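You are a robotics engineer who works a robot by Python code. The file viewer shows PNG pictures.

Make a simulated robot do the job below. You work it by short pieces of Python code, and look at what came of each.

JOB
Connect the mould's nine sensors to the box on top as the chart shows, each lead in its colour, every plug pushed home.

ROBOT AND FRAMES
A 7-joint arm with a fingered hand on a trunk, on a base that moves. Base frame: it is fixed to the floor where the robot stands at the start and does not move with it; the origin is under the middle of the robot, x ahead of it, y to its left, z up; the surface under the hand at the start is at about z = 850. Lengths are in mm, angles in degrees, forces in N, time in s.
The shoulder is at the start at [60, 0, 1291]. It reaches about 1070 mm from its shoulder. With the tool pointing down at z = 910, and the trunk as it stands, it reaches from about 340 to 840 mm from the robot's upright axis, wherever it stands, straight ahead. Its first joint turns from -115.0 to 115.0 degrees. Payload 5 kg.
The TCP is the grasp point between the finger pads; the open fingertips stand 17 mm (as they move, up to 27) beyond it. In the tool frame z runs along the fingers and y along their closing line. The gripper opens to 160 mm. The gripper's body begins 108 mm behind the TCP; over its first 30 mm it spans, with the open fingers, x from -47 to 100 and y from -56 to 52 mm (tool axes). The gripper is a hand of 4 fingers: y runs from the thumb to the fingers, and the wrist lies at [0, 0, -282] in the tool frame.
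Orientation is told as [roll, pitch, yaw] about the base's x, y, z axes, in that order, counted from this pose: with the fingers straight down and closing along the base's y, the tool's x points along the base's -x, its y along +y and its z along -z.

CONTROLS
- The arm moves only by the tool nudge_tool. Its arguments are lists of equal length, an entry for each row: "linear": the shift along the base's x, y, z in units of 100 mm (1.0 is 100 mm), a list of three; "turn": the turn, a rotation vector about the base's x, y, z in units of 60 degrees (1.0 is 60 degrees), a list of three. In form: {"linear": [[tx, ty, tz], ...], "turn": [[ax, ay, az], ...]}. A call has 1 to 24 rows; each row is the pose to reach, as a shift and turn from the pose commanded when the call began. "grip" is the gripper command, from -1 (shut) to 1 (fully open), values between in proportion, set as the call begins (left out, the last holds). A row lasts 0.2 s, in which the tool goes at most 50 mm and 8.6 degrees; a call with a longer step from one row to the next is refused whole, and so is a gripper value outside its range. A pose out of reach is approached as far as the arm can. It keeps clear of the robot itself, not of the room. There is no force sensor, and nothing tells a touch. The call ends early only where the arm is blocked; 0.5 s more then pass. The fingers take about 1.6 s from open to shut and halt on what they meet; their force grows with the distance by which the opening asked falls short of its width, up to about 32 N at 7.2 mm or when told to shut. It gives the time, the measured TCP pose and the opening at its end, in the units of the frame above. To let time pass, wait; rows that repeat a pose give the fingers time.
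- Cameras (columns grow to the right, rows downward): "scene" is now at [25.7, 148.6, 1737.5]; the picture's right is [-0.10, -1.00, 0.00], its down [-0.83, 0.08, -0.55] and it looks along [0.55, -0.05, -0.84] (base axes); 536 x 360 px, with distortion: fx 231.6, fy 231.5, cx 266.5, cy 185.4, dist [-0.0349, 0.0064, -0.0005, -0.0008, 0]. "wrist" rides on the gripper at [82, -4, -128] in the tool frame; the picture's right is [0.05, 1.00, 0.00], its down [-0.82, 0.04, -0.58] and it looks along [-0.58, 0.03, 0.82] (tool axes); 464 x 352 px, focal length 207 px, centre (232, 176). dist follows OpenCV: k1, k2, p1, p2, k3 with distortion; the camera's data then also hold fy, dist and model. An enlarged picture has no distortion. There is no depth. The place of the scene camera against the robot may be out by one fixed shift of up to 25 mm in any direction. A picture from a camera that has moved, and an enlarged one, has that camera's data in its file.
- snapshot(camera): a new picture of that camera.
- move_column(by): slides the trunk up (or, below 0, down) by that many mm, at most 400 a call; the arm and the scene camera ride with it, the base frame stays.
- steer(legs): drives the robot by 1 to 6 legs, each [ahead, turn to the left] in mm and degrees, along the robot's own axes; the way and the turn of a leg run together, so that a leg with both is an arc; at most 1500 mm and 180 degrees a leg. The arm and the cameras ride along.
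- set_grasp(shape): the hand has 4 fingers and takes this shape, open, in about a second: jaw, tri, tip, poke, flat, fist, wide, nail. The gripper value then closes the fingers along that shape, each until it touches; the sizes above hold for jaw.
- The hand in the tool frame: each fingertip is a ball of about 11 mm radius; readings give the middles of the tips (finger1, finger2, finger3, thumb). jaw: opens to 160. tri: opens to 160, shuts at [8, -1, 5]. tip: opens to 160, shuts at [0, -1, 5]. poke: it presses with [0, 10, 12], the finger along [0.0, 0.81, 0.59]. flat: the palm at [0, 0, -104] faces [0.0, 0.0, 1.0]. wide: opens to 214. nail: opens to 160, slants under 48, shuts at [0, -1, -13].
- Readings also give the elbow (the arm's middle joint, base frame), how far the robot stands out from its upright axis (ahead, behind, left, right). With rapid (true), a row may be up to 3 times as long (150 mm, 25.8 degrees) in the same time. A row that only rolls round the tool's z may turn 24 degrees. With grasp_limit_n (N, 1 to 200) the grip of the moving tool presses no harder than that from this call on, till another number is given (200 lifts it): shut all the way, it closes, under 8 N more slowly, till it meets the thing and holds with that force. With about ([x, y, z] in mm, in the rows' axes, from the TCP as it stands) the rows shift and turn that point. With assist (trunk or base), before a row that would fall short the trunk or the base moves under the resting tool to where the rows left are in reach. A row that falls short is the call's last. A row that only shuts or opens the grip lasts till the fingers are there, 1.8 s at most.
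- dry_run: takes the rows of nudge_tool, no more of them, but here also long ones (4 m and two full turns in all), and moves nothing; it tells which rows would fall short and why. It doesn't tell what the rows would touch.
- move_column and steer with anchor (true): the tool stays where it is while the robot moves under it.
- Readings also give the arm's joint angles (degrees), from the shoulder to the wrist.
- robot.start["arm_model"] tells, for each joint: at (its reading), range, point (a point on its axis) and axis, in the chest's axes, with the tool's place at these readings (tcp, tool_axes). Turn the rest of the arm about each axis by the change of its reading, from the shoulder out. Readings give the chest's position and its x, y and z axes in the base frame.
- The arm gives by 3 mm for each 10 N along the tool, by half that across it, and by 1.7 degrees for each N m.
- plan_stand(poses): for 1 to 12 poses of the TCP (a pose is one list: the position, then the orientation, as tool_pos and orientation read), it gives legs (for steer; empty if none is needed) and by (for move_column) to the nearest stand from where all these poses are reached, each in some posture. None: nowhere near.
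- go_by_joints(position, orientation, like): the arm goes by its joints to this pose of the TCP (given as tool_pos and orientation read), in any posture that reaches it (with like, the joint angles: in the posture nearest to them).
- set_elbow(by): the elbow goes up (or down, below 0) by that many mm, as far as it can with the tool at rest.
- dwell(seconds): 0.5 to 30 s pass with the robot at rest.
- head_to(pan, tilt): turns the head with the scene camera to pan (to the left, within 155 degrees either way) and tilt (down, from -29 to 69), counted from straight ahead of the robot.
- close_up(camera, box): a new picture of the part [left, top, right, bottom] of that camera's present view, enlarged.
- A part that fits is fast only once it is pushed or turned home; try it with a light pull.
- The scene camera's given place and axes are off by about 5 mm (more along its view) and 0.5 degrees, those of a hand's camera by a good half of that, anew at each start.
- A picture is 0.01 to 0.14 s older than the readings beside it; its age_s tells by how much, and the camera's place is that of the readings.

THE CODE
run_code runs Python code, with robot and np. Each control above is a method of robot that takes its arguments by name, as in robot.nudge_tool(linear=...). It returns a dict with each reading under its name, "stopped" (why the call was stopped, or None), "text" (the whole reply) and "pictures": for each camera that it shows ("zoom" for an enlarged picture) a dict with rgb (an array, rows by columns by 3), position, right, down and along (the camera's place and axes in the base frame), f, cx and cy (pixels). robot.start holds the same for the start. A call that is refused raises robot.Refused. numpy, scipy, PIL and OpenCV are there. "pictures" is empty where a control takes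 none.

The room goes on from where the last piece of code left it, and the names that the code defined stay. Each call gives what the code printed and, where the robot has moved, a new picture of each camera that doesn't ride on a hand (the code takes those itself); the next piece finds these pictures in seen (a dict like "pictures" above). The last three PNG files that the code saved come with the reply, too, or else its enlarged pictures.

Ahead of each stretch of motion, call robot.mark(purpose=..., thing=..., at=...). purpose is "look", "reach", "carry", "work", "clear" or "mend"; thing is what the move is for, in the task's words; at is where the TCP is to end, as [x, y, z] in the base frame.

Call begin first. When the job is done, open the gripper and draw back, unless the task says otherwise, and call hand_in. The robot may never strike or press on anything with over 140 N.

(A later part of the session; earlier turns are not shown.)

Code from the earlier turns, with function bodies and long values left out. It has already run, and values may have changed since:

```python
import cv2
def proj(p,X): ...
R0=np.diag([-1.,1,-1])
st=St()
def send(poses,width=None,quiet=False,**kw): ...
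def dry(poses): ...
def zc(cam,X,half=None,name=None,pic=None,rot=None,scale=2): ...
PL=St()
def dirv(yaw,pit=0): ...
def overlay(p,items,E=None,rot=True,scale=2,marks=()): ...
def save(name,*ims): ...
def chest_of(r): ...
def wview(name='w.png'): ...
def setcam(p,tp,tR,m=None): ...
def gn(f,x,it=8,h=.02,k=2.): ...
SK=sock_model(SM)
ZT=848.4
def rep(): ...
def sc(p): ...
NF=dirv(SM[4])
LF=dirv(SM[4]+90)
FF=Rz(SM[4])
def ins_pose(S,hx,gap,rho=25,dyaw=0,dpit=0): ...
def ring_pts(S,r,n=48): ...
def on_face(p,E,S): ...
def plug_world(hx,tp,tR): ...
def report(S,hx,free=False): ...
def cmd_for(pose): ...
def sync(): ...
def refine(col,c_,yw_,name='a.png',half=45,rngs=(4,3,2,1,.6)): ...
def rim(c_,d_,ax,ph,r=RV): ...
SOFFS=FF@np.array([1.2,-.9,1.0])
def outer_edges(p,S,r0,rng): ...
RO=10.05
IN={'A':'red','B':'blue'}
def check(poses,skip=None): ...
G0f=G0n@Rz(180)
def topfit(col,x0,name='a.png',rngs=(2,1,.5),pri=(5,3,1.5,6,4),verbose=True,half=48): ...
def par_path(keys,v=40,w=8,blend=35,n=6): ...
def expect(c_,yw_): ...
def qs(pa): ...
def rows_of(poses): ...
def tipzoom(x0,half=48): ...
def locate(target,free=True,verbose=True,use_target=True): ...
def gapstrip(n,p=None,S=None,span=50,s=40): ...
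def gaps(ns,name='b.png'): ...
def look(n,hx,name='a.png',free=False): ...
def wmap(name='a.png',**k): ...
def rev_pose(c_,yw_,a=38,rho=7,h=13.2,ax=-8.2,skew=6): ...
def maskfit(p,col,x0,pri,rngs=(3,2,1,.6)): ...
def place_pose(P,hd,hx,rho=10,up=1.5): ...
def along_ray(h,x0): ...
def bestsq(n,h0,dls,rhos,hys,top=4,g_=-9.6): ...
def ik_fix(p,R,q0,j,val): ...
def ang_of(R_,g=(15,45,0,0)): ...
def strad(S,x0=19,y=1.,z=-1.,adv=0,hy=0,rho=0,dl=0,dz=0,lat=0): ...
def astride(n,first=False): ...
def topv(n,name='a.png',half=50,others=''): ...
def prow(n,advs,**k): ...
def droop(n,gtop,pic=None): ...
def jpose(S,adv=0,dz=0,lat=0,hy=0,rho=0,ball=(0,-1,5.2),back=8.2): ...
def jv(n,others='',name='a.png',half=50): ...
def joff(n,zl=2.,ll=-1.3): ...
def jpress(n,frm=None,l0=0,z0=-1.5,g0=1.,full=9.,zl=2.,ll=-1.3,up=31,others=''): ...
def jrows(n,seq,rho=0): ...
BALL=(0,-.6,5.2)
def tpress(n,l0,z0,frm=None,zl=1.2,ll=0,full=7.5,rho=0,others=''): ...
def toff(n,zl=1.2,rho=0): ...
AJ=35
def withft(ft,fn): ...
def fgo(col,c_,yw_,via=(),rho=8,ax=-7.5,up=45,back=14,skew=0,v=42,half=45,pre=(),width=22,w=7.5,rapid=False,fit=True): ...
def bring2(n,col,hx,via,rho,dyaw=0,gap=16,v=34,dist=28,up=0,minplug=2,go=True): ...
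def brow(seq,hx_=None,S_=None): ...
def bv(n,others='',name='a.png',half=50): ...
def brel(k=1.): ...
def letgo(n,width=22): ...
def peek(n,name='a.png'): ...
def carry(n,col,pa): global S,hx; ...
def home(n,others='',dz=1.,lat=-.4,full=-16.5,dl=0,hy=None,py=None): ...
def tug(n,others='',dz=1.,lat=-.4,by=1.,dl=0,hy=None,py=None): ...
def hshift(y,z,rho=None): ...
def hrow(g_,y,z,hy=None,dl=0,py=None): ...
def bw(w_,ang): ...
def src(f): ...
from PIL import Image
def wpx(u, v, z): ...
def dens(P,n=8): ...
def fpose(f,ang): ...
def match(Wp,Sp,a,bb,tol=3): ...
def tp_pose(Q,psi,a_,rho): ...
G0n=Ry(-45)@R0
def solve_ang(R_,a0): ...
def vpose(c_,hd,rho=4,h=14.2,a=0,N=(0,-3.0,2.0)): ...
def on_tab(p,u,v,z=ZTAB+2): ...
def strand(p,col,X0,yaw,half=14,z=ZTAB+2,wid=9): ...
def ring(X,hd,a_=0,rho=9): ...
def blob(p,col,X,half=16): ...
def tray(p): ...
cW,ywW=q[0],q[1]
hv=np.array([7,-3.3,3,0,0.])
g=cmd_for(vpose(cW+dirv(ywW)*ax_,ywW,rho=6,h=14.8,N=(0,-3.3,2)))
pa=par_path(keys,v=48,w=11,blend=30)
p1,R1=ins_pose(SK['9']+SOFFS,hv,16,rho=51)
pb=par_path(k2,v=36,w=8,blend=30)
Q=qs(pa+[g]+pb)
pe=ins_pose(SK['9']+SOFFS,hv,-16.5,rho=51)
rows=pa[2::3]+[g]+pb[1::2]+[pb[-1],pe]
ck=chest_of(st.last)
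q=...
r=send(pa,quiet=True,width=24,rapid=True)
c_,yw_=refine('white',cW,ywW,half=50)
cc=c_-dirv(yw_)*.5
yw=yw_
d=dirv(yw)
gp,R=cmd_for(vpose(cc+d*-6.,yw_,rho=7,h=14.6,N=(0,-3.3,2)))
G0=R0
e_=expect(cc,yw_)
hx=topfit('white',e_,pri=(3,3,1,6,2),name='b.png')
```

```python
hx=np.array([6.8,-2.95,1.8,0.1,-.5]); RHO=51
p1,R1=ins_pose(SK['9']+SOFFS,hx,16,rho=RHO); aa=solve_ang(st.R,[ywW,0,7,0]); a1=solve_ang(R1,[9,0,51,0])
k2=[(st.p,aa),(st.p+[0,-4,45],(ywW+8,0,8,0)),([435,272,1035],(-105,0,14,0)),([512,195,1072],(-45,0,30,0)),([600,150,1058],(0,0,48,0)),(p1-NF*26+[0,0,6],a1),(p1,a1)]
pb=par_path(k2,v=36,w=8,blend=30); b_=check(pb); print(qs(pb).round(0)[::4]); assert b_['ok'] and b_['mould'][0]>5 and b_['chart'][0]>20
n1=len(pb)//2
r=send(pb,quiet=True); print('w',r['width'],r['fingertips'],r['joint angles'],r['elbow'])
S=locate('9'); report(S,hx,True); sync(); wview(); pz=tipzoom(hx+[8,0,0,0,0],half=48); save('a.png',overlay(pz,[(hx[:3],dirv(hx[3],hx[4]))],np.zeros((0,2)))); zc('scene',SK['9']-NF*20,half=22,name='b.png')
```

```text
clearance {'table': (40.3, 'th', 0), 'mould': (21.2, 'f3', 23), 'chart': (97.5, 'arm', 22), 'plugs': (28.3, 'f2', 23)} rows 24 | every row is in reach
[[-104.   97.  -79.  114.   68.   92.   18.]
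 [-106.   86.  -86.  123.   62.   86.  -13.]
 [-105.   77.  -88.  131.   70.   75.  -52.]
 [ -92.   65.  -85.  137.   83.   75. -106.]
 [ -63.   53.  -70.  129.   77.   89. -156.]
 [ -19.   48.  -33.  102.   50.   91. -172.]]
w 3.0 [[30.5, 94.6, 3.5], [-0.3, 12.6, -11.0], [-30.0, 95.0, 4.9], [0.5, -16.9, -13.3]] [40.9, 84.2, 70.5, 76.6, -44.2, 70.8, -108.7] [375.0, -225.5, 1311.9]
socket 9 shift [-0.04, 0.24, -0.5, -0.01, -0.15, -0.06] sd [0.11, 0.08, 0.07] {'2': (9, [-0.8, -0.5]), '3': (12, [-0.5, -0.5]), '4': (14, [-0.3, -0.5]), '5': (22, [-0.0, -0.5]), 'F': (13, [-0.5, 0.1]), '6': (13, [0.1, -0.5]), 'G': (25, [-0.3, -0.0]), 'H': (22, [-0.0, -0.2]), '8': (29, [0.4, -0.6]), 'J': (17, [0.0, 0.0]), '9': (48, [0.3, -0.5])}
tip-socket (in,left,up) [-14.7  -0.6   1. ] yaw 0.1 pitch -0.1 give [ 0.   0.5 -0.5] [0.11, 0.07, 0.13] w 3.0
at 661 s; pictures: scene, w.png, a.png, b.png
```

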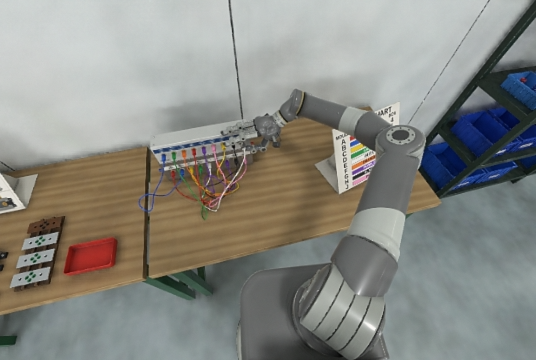

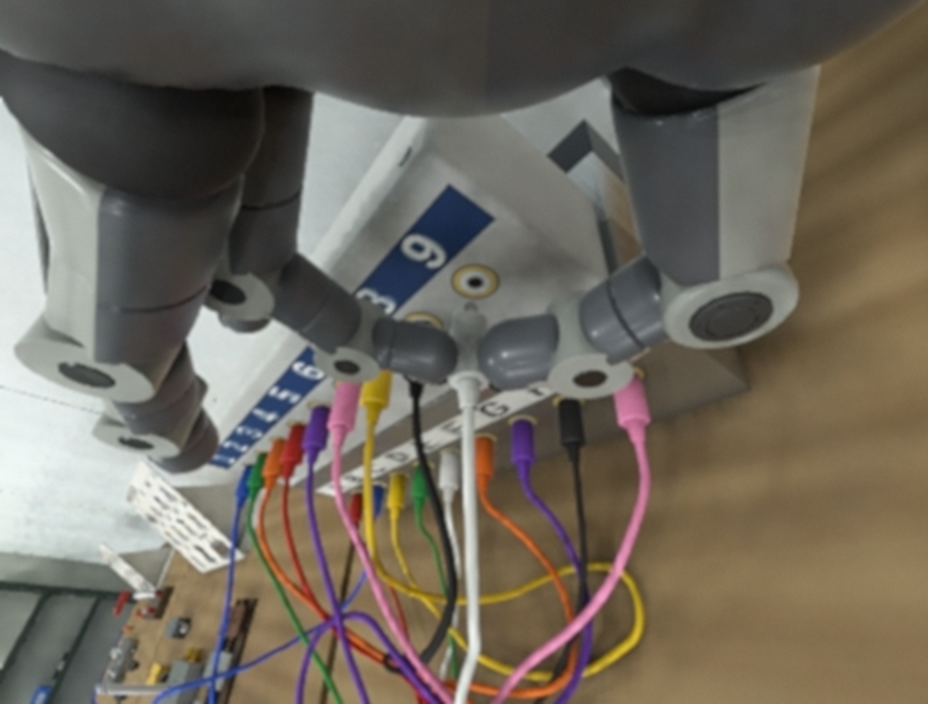

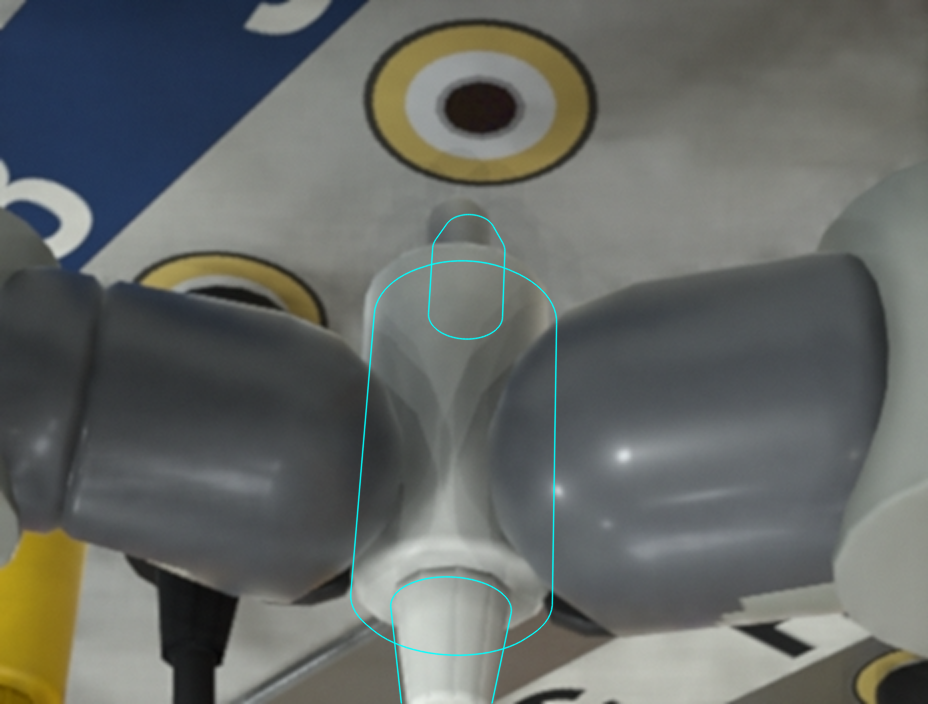

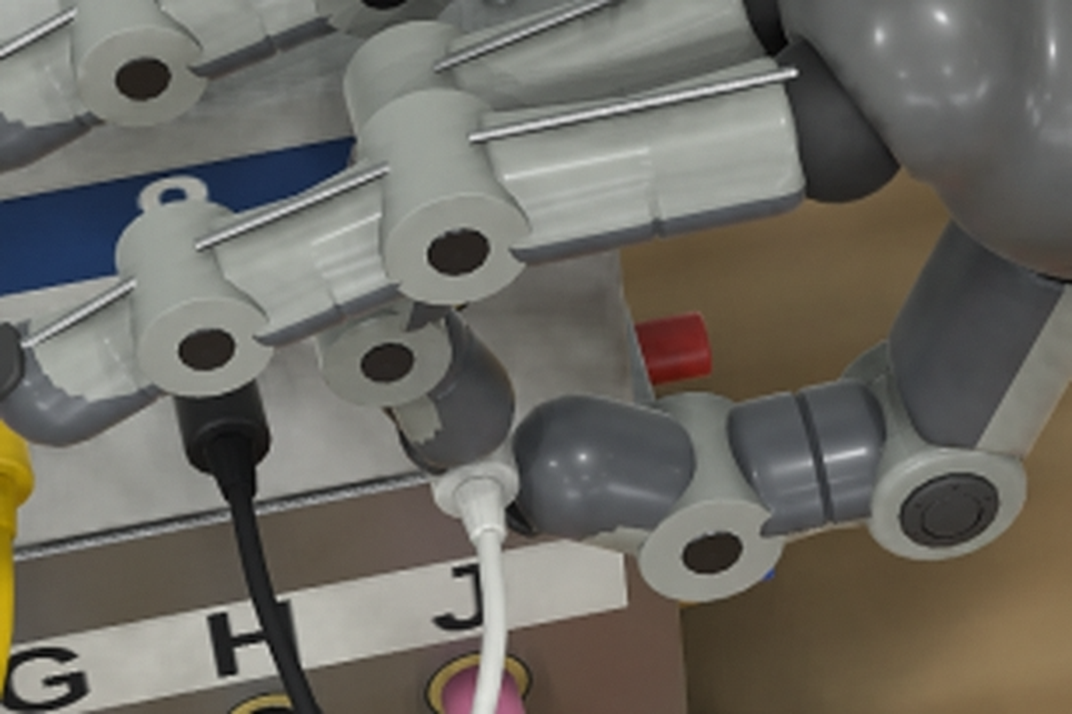

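```python
bs=sc(zc('scene',SK['9']-NF*38,half=14)); pw=tipzoom(hx,half=44)
# scene camera tied to the panel by the rings it sees
bfull=sc(zc('scene',SK['H']+[0,0,50],half=30)); offs=[]
for n in 'GHJ':
    E=outer_edges(bfull,st.SS[n],RO,1.5)
    if len(E)>8:
        X=on_face(bfull,E,st.SS[n]); x,_,rs_=gn(lambda x:np.r_[np.linalg.norm(X-st.SS[n]-x[0]*LF-[0,0,x[1]],axis=1)-RO,x*.01],[0,0],k=.1); offs.append(x); print(n,x.round(2),len(E))
def ov2(h):
    Rw=st.tR@G0.T; cw=st.tp+Rw@h[:3]; dw=Rw@dirv(h[3],h[4])
    A=overlay(pw,[],np.zeros((0,2)),marks=[rim(h[:3],dirv(h[3],h[4]),s*(PL.L/2-.3),0) for s in(-1,1)]); B=overlay(bs,[],np.zeros((0,2)),marks=[rim(cw,dw,-(PL.L/2-.3),0)])
    save('a.png',A); save('b.png',B)
ov2(np.array([7.4,-2.5,2.4,.8,-.5]))
```

```text
at 661 s; pictures: a.png, b.png
```

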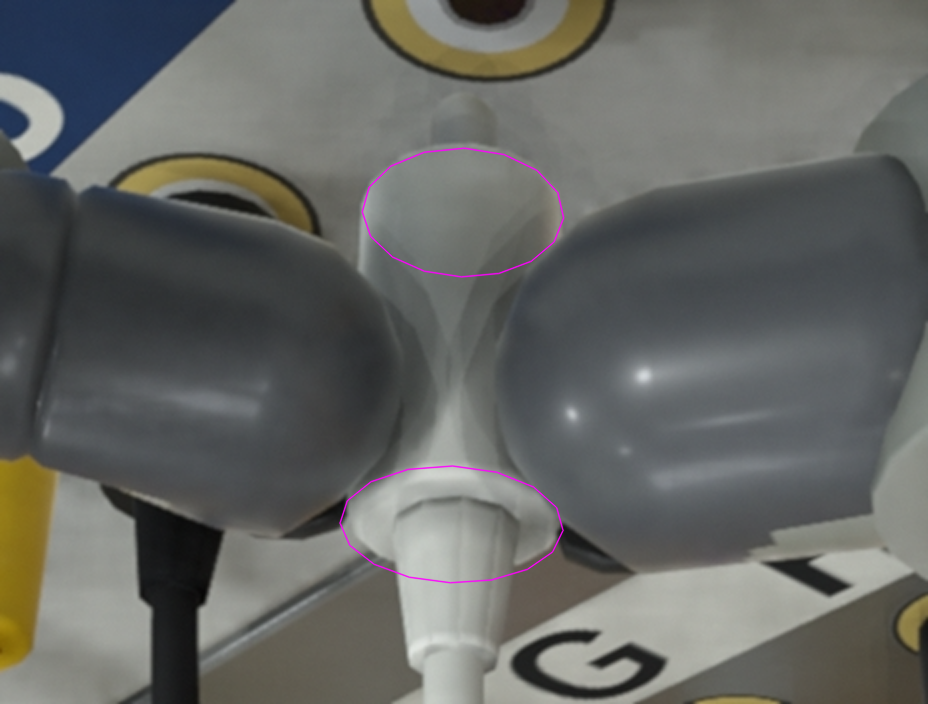

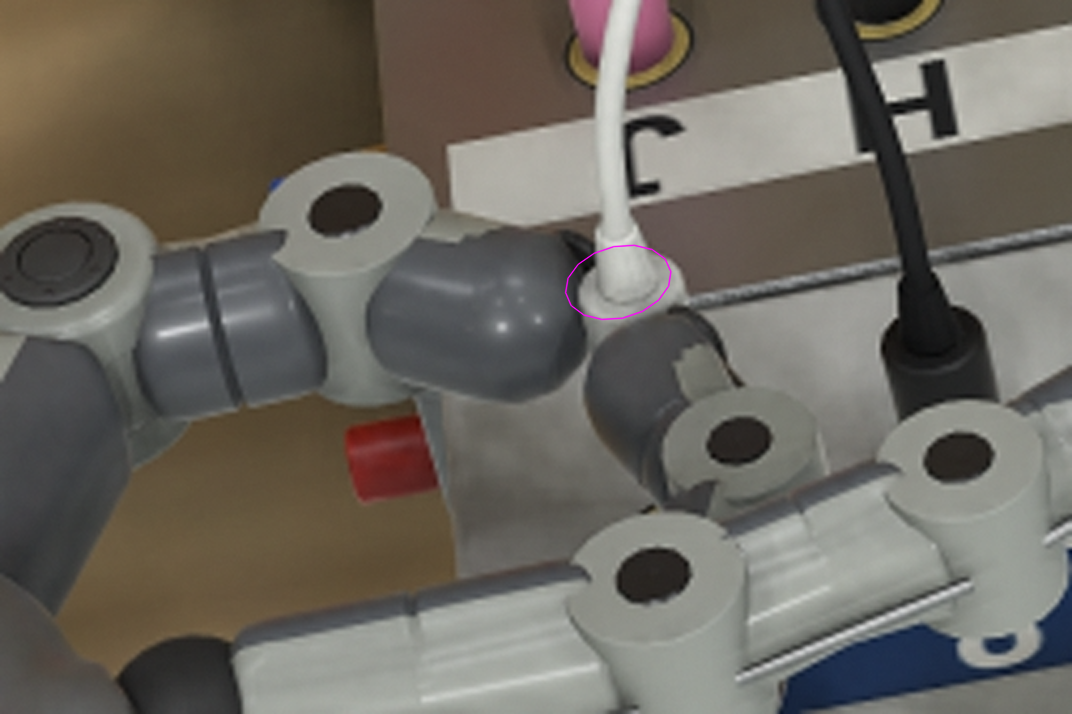

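```python
h=np.array([7.5,-2.5,2.5,.8,-.3]); Rw=st.tR@G0.T; cw=st.tp+Rw@h[:3]; dw=Rw@dirv(h[3],h[4])
bs=sc(zc('scene',SK['9']-NF*38+[0,10,-15],half=18))
B=overlay(bs,[],np.zeros((0,2)),marks=[rim(cw,dw,-(PL.L/2-.3),0),ring_pts(st.SS['J'],RO),ring_pts(st.SS['H'],RO),ring_pts(st.SS['G'],RO)]); save('b.png',B)
```

```text
at 661 s; pictures: b.png
```

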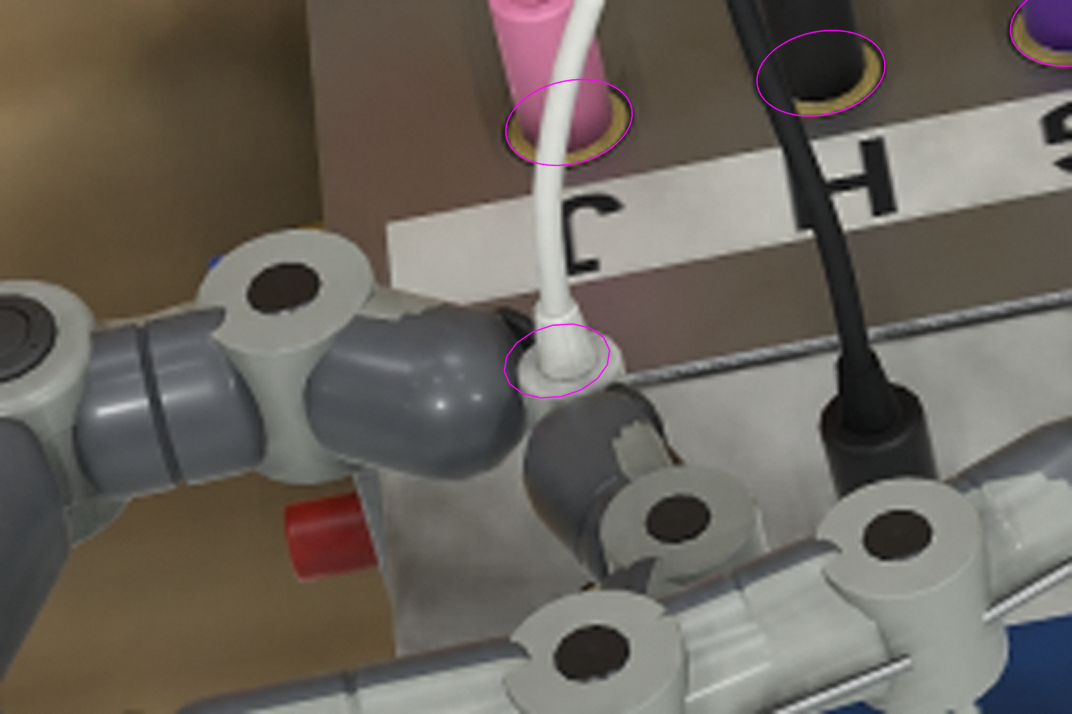

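```python
hx=np.array([9.0,-2.5,.8,.8,0.2]); ov2(hx); report(S,hx,True); HY=-hx[3]
b_=check(brow([(0,0,HY,RHO,0,None,0),(-10,0,HY,RHO,0,None,0),(-16,0,HY,RHO,0,None,0)]),skip='9')
robot.mark(purpose='work',thing='push white plug into box socket 9',at=list(map(float,SK['9']-NF*23)))
send(brow([(8,0,HY,RHO,0,None,0),(2.5,0,HY,RHO,0,None,0),(0,0,HY,RHO,0,None,0),(-3.2,0,HY,RHO,0,None,0)]),quiet=True); peek('9',name='c.png')
```

```text
tip-socket (in,left,up) [-12.5   0.4   1.1] yaw 0.0 pitch 0.9 give [ 0.   0.5 -0.5] [0.11, 0.07, 0.13] w 3.0
clearance {'table': (142.8, 'th', 2), 'mould': (3.8, 'f2', 2), 'chart': (86.5, 'arm', 0), 'plugs': (23.4, 'f2', 2)} rows 3 | every row is in reach
   tip-socket [ 3.1 -1.3  0.5] give [0.1 0.7 0.4] w 2.3
at 663 s; pictures: scene, a.png, b.png, c.png
```

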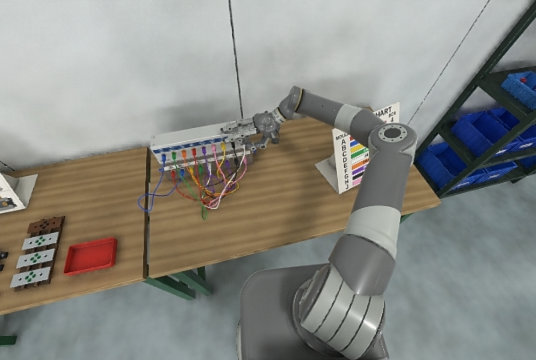

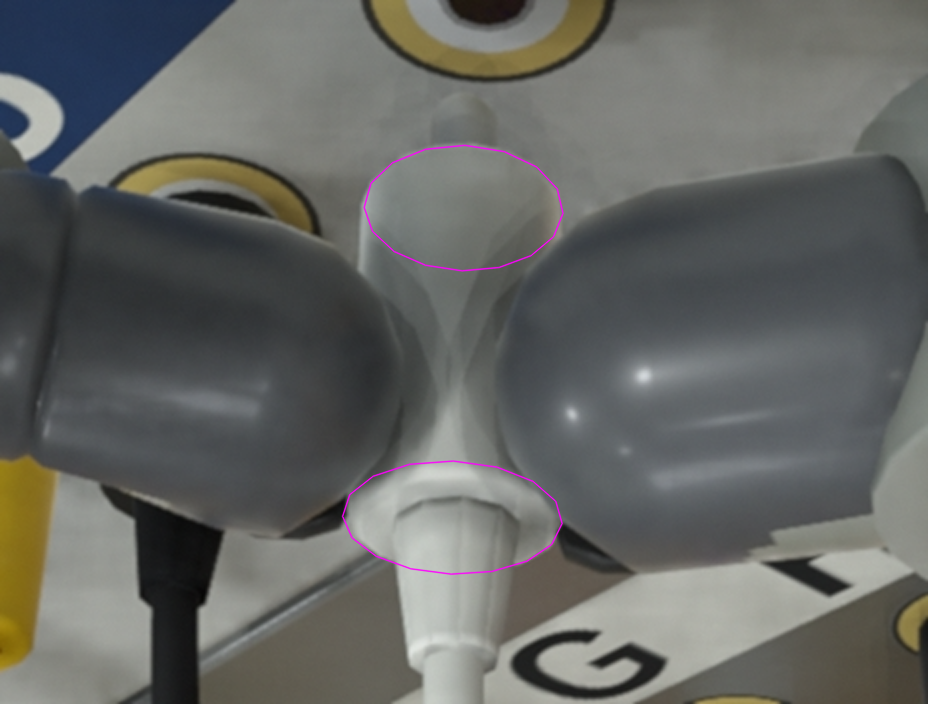

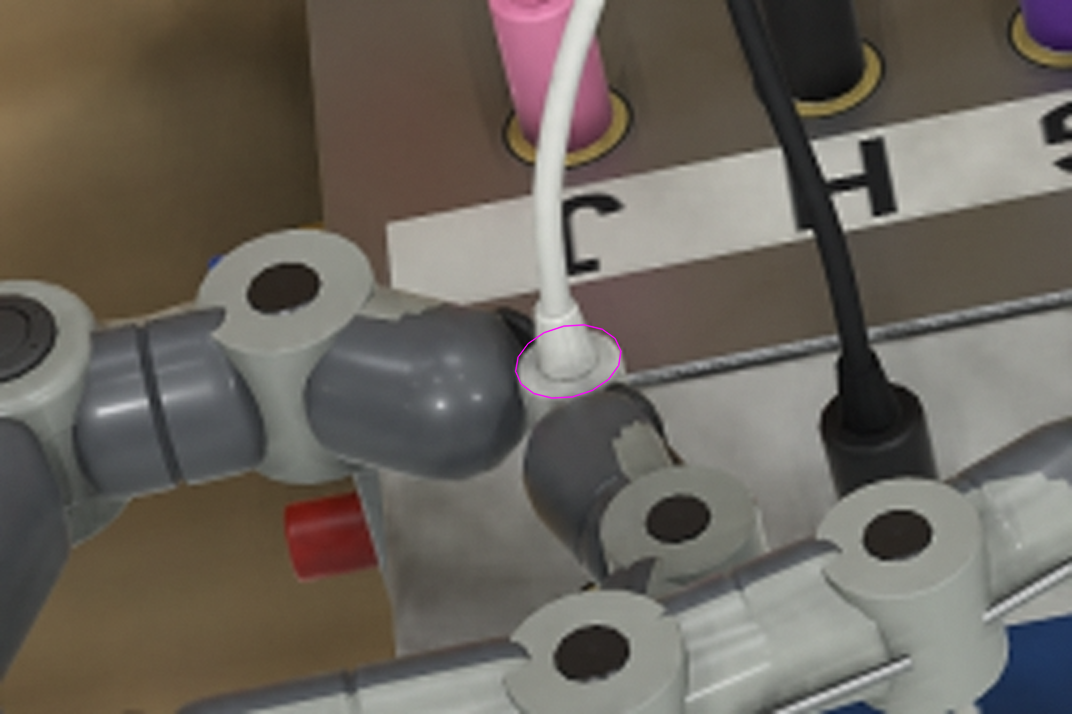

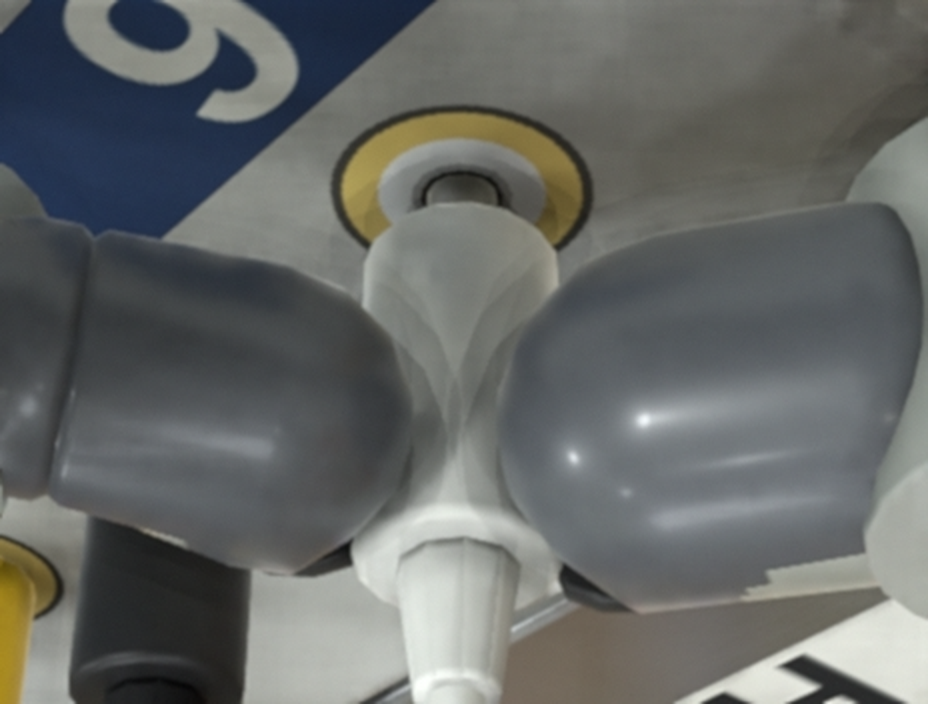

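```python
send(brow([(g_,0,HY,RHO,0,None,0) for g_ in (-6,-9,-12,-14.8)]),quiet=True); IN['9']='white'
S_=locate('9',free=False,verbose=False); tip,d_=plug_world(hx,st.tp,st.tR); gv_=(st.tp-st.p-st.dp)@FF; print(((tip-S_)@FF).round(1),'give',gv_.round(1),st.last['width'],st.last['fingertips']); gaps('98J'); zc('wrist',S_-NF*14,half=45,name='c.png')
```

```text
[10.  -1.1  0.7] give [-4.5 -0.3  1. ] 2.0 [[30.5, 94.6, 3.5], [-0.3, 12.6, -11.0], [-30.0, 95.0, 4.9], [0.5, -16.9, -13.3]]
gaps (mm, view from the axis) {'9': (-0.28, 51), '8': (1.47, 57), 'J': (0.5, 64)}
at 664 s; pictures: scene, b.png, c.png
```

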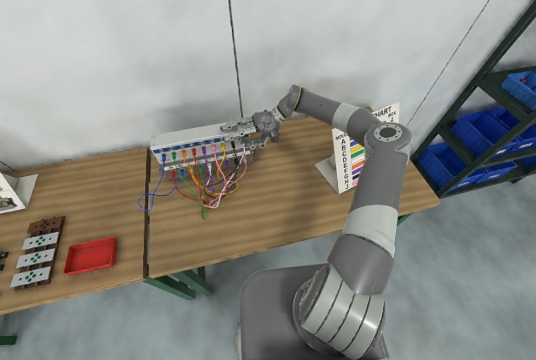

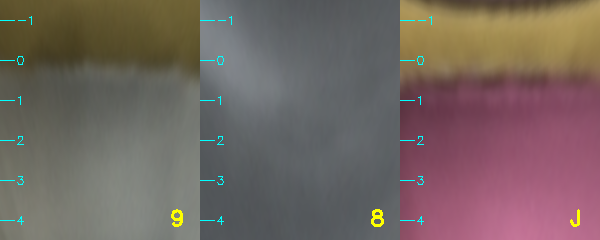

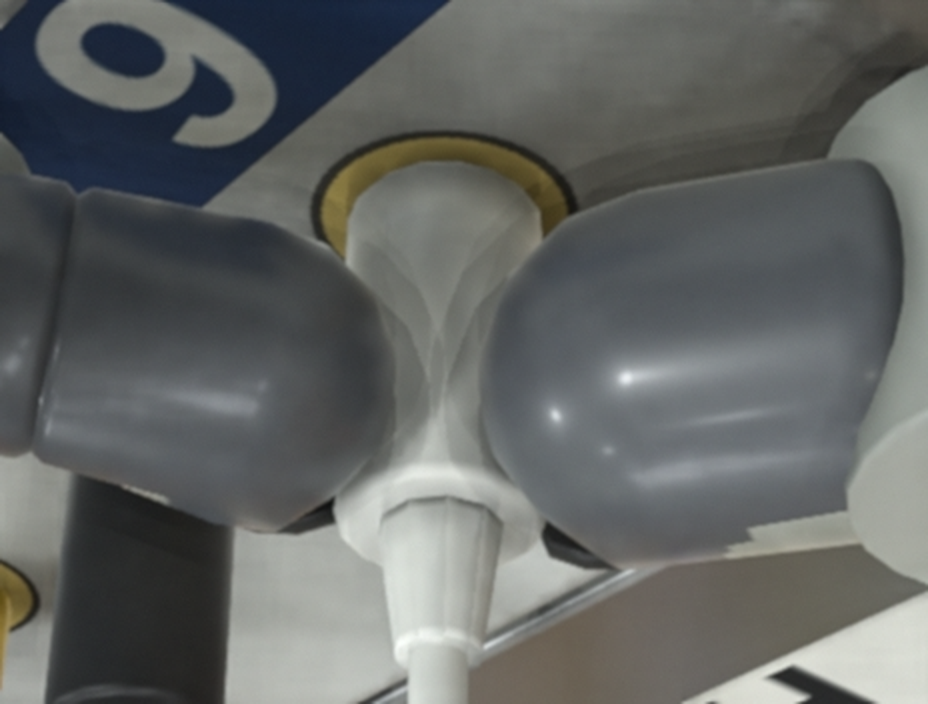

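```python
st.stop=-10.3
robot.mark(purpose='work',thing='light pull on white plug in box socket 9',at=list(map(float,SK['9']-NF*24)))
send(brow([(st.stop-2,0,HY,RHO,0,None,0),(st.stop+.9,0,HY,RHO,0,None,0)]),quiet=True)
S_=locate('9',free=False,verbose=False); tip,d_=plug_world(hx,st.tp,st.tR); e_=(tip-S_)@FF; print(e_.round(1),'give',((st.tp-st.p-st.dp)@FF).round(1),st.last['width'])
if e_[0]>9.2:
    up=(st.R@G0.T)[:,2]; pre=[(st.p,st.R)]+[(st.p-NF*a_+up*b_,st.R) for a_,b_ in ((.5,4),(2,14),(10,32))]
    robot.mark(purpose='clear',thing='white plug in box socket 9',at=list(map(float,pre[-1][0])))
    r=send(pre,width=22,quiet=True); sync(); print(r['width']); locate('9',verbose=False); gaps('9876J'); wview(); zc('scene',[640,330,970],half=62,name='c.png')
```

```text
[ 9.9 -1.3  0.9] give [ 0.6 -0.4  1.4] 1.9
22.6
gaps (mm, view from the axis) {'9': (-0.25, 55), '8': (1.67, 60), '7': (0.57, 64), '6': (0.47, 67), 'J': (0.52, 65)}
at 667 s; pictures: scene, b.png, w.png, c.png
```

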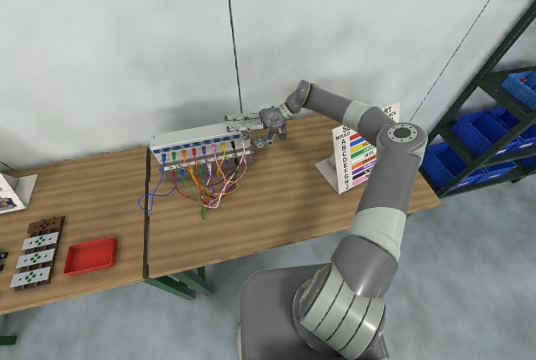

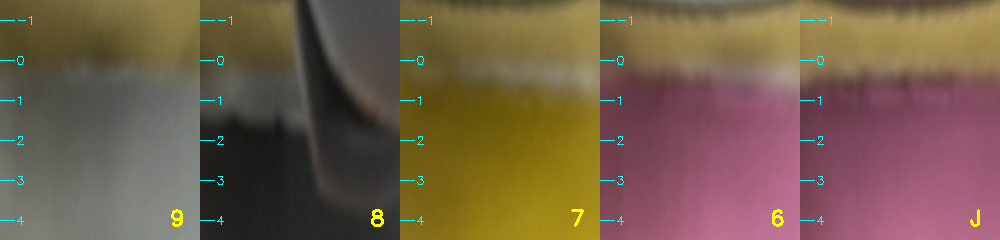

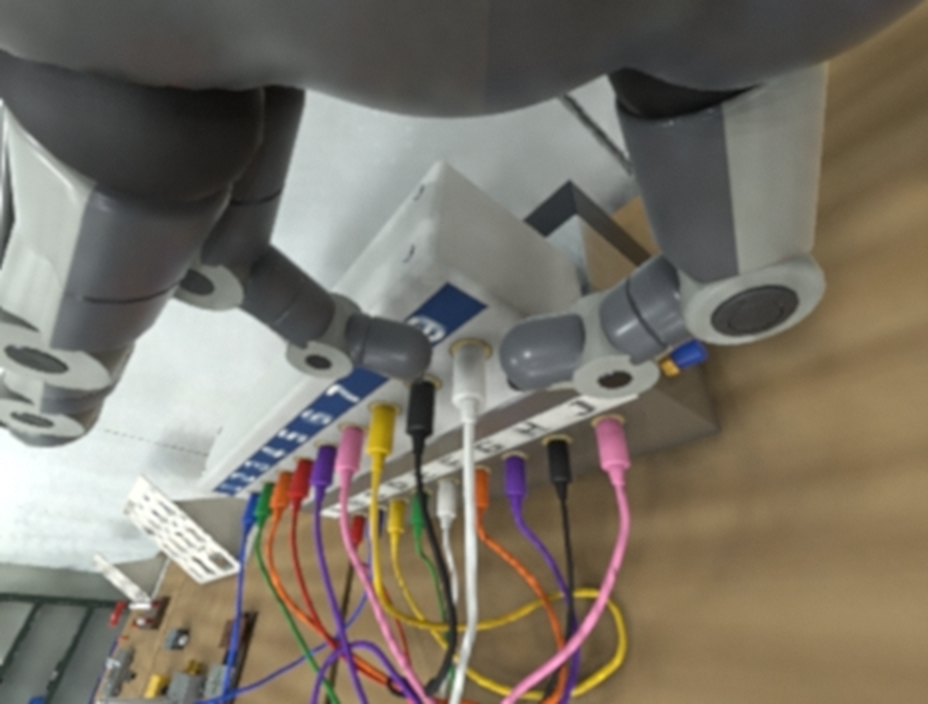

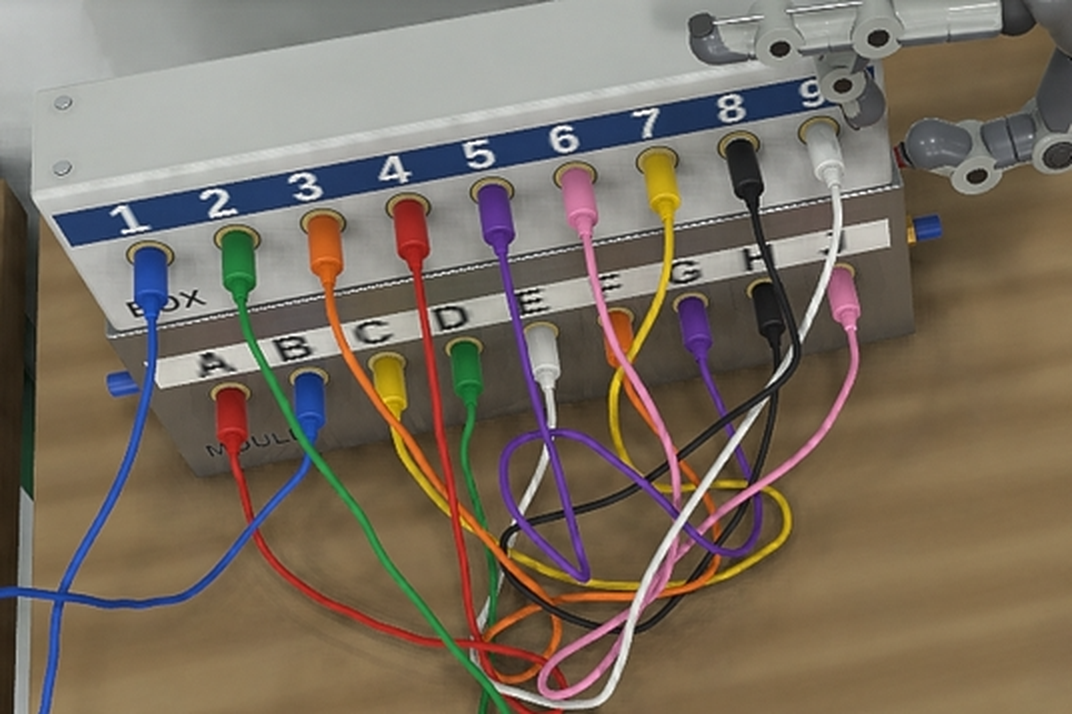

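```python
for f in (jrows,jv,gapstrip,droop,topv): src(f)
ims=[]
for n in '123456789ABCDEFGHJ':
    z=zc('scene',SK[n]-NF*10,half=22); zz=sc(z); u,v=proj(zz,SK[n]-NF*10); u,v=int(u),int(v)
    ims.append(cv2.resize(z['rgb'][v-50:v+50,u-38:u+38],None,fx=2.3,fy=2.3,interpolation=cv2.INTER_CUBIC))
Image.fromarray(np.vstack([np.hstack(ims[i:i+6]) for i in (0,6,12)])).save('a.png')
```

```text
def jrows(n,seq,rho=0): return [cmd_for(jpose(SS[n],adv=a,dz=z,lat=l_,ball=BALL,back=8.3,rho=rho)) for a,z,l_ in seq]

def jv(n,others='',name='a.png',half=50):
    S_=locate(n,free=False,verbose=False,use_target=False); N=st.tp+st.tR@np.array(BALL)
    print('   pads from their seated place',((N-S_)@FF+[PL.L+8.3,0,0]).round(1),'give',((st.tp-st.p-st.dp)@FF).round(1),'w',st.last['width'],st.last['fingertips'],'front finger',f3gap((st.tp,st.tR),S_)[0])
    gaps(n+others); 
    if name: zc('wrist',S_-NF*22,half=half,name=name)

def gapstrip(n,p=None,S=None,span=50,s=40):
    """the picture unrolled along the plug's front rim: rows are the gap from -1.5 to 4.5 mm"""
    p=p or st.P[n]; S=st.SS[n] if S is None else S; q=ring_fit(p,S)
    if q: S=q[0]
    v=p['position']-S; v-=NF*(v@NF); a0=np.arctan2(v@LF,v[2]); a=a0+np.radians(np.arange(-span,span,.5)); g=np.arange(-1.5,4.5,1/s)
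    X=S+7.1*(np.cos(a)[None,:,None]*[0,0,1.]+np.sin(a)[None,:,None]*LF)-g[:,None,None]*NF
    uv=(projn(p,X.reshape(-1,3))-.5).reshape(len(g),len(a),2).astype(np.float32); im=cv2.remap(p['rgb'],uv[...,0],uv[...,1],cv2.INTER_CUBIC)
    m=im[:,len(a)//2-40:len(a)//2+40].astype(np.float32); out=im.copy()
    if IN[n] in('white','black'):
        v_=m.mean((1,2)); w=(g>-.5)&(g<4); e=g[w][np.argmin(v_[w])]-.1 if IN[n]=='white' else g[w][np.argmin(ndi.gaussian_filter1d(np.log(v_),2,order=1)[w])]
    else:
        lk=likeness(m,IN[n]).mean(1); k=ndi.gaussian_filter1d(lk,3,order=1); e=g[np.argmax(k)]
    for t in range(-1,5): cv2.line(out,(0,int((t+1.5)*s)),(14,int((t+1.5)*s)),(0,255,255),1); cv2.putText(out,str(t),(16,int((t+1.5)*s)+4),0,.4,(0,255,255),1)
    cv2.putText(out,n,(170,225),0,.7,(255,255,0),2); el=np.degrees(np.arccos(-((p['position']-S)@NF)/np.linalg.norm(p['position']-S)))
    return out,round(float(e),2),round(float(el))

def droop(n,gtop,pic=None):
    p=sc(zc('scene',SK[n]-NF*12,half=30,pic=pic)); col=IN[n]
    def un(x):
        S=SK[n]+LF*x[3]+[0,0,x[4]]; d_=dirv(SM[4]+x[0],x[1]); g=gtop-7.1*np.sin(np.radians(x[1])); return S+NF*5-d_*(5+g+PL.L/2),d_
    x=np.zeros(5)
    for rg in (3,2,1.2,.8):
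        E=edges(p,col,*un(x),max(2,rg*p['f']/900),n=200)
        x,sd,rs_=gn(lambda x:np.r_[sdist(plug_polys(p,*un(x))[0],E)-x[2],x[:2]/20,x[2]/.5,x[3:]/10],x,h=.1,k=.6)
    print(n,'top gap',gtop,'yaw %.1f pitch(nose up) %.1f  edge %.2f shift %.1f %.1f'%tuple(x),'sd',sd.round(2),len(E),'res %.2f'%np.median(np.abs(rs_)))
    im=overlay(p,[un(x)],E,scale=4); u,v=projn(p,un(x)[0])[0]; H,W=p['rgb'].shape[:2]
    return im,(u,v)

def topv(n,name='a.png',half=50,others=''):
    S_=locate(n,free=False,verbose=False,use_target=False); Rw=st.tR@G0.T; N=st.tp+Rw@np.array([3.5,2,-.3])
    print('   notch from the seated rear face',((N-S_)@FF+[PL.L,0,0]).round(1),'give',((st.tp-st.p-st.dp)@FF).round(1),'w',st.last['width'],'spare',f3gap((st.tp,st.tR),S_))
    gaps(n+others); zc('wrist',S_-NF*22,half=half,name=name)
at 667 s; pictures: a.png
```

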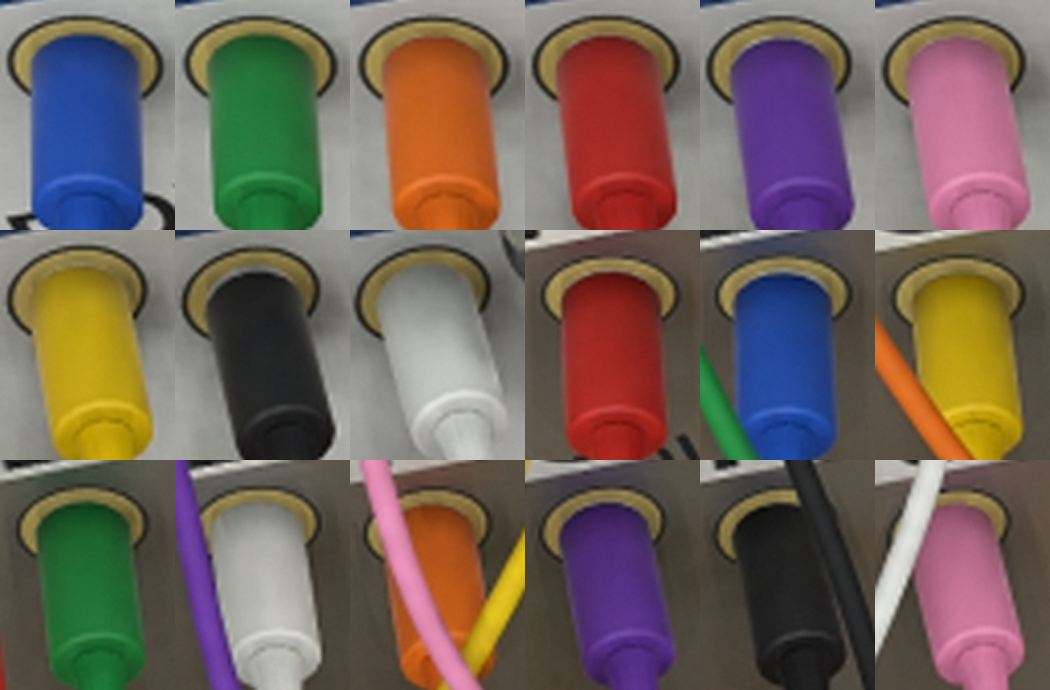

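```python
G0=G0f; SS={k:v.copy() for k,v in st.SS.items()}; print(AJ,BALL)
aa=solve_ang(st.R,[9,0,51,0]); pA=st.p+[-45,-15,70]; angA=(9,8,40,12)
pa=par_path([(st.p,aa),(pA,angA)],v=36,w=8,blend=0); b_=check(pa)
endp=jpose(SS['8'],adv=-8,dz=40,ball=BALL,back=8.3); aE=solve_ang(endp[1],[9,35,0,180]); print(endp[0],aE)
keep=(st.p,st.R); st.p,st.R=pa[-1]
pb=par_path([(pA,angA),([610,165,1150],(9,22,16,85)),([625,195,1120],(9,33,2,160)),(endp[0],aE)],v=48,w=11.5,blend=25); st.p,st.R=keep
FTT=[[30,124,-15],[0,16,6],[-30,124,-15],[0,-18,4]]
b_=withft(FTT,lambda:check(pa+pb)); print(len(pb)); print(qs(pa+pb).round(0)[::3]); assert b_['ok'] and b_['mould'][0]>8 and b_['chart'][0]>20
robot.mark(purpose='reach',thing='black plug in box socket 8, to press it home',at=list(map(float,endp[0])))
send(pa,quiet=True); r=robot.set_grasp(shape='tip'); st.last=r
r=send(pb,quiet=True,width=10,rapid=True); print(r['width'],r['joint angles'],r['elbow']); sync(); locate('8'); gaps('456789'); wview()
```

```text
35 (0, -0.6, 5.2)
clearance {'table': (164.9, 'th', 0), 'mould': (26.1, 'f2', 0), 'chart': (96.5, 'arm', 0), 'plugs': (33.6, 'th', 0)} rows 4 | every row is in reach
[ 674.1  202.7 1066.8] [  8.8  35.    0.  180. ]
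clearance {'table': (157.7, 'th', 0), 'mould': (24.4, 'f2', 0), 'chart': (96.5, 'arm', 0), 'plugs': (15.2, 'th', 0)} rows 20 | every row is in reach
16
[[  43.   81.   71.   77.  -45.   73. -106.]
 [  51.   66.   73.   95.  -43.   60.  -83.]
 [  50.   52.   69.  104.  -37.   46.  -48.]
 [  42.   33.   60.  114.  -28.   33.   -8.]
 [  23.   22.   42.  118.  -22.   22.   32.]
 [  -8.   19.   12.  121.  -24.   12.   78.]
 [ -34.   29.  -15.  117.  -17.    2.  115.]]
10.0 [-34.5, 31.6, -15.6, 114.6, -17.4, 0.8, 121.5] [261.5, 125.1, 1597.2]
socket 8 shift [-0.44, 1.07, -1.39, -0.03, -0.01, -0.03] sd [0.05, 0.02, 0.17] {'3': (12, [2.1, -2.6]), '4': (28, [2.0, -2.7]), '5': (27, [1.9, -2.8]), '6': (31, [1.7, -2.8]), '7': (39, [1.4, -2.9]), '8': (39, [1.0, -3.0]), '9': (35, [0.7, -2.6])}
gaps (mm, view from the axis) {'4': (0.37, 78), '5': (0.7, 77), '6': (0.42, 76), '7': (0.5, 75), '8': (1.55, 75), '9': (-0.23, 75)}
at 673 s; pictures: scene, b.png, w.png
```

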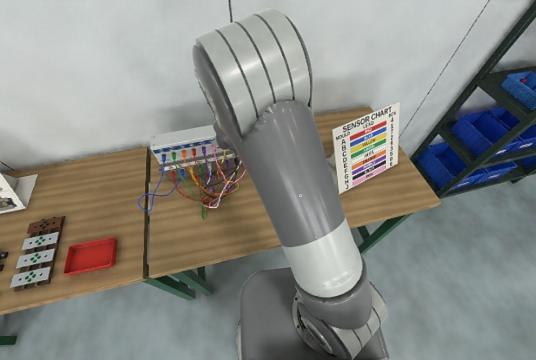

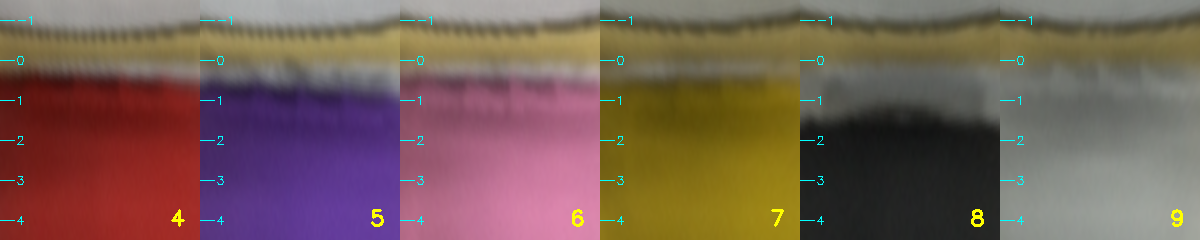

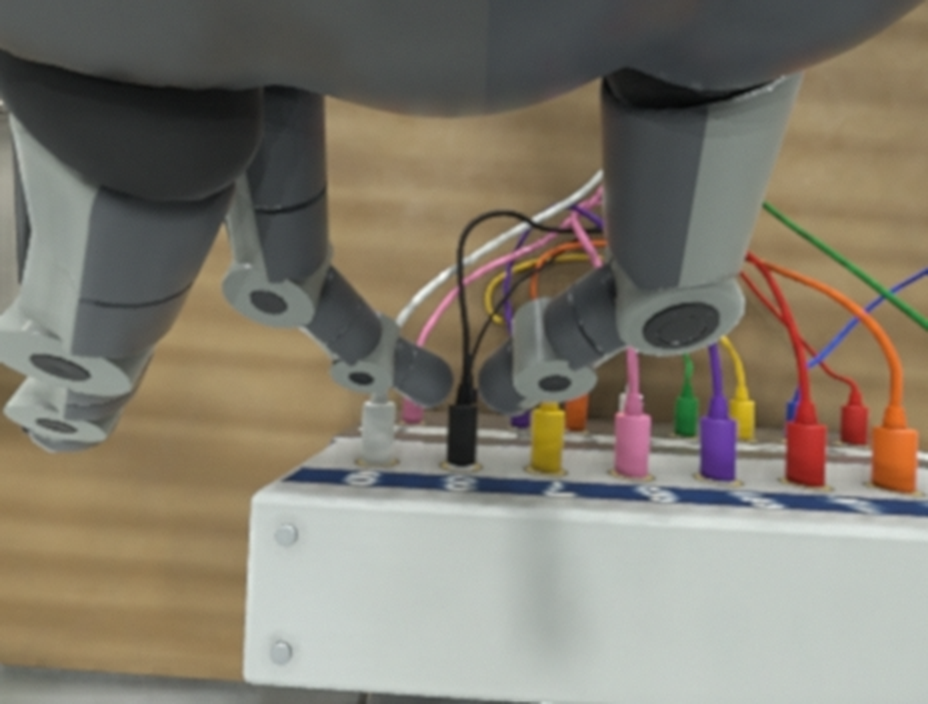

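```python
SS={k:v.copy() for k,v in st.SS.items()}
def lean(n,name='a.png'):
    p=setcam(zc('wrist',SS[n]-NF*18,half=39),st.tp,st.tR)
    save(name,overlay(p,[(SS[n]-NF*(PL.L/2+.3),NF)],np.zeros((0,2)),marks=[ring_pts(SS[n],RO)]))
lean('8'); lean('9','c.png')
```

```text
at 673 s; pictures: a.png, c.png
```

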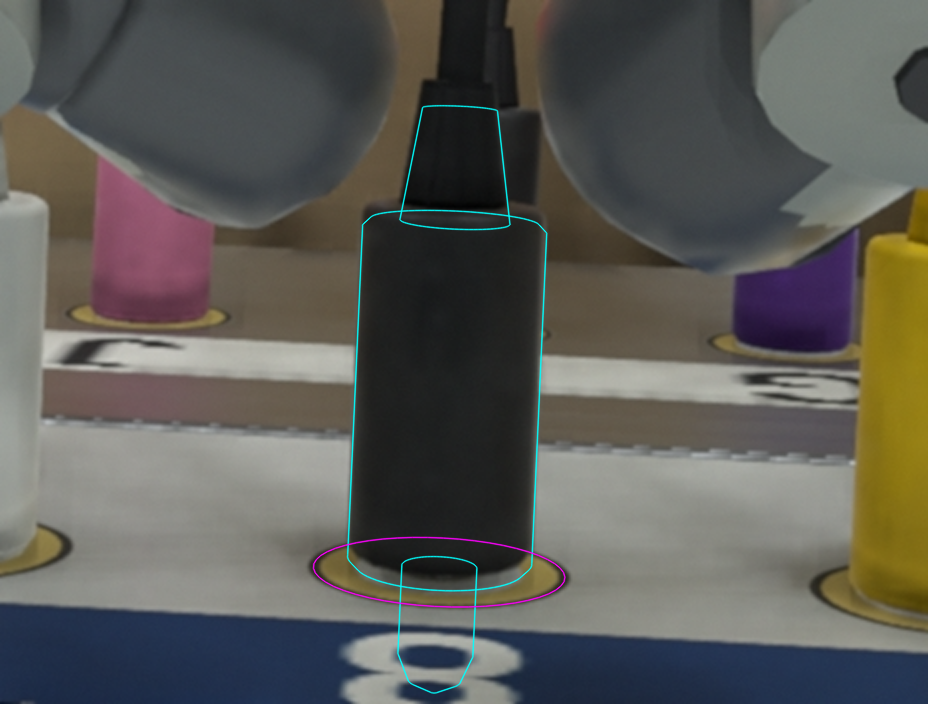

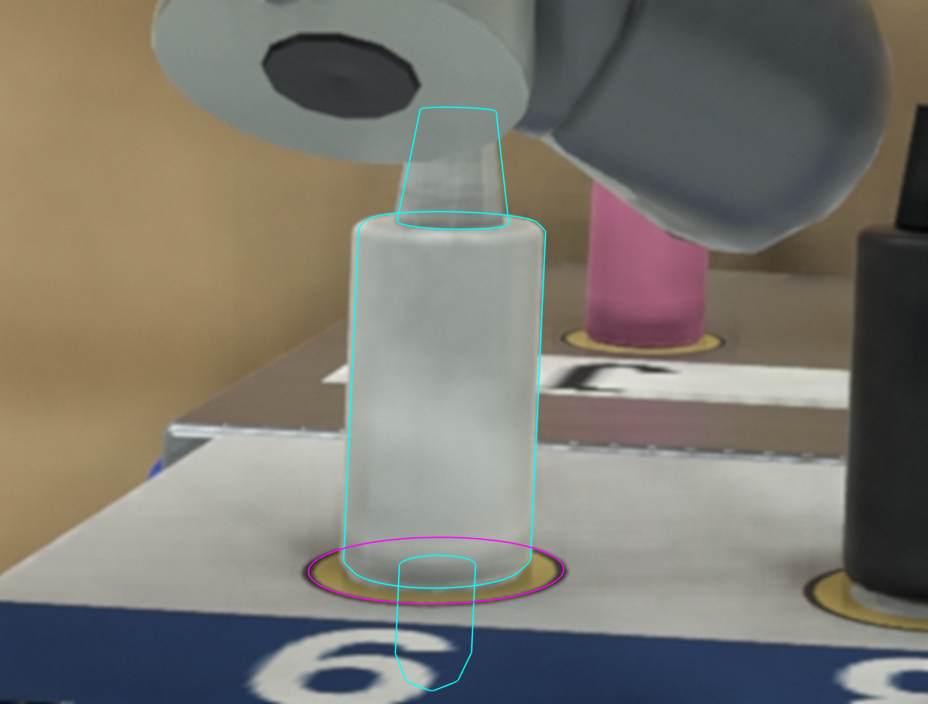

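```python
tpress('8',0,-1,others='79',rho=0); wview()
```

```text
clearance {'table': (159.5, 'f3', 3), 'mould': (26.4, 'th', 3), 'chart': (247.9, 'f3', 0), 'plugs': (-7.3, 'th', 3)} rows 4 | every row is in reach
   pads from their seated place [ 1.  -0.3 -0.7] give [-6.7 -0.7 -0.8] w 6.7 [[30.1, 97.0, 3.8], [-0.2, 11.1, 5.0], [-29.8, 98.7, 3.1], [-0.2, -13.8, 3.4]] front finger -0.1
gaps (mm, view from the axis) {'8': (0.15, 74), '7': (0.47, 75), '9': (-0.18, 75)}
at 676 s; pictures: scene, b.png, a.png, w.png
```

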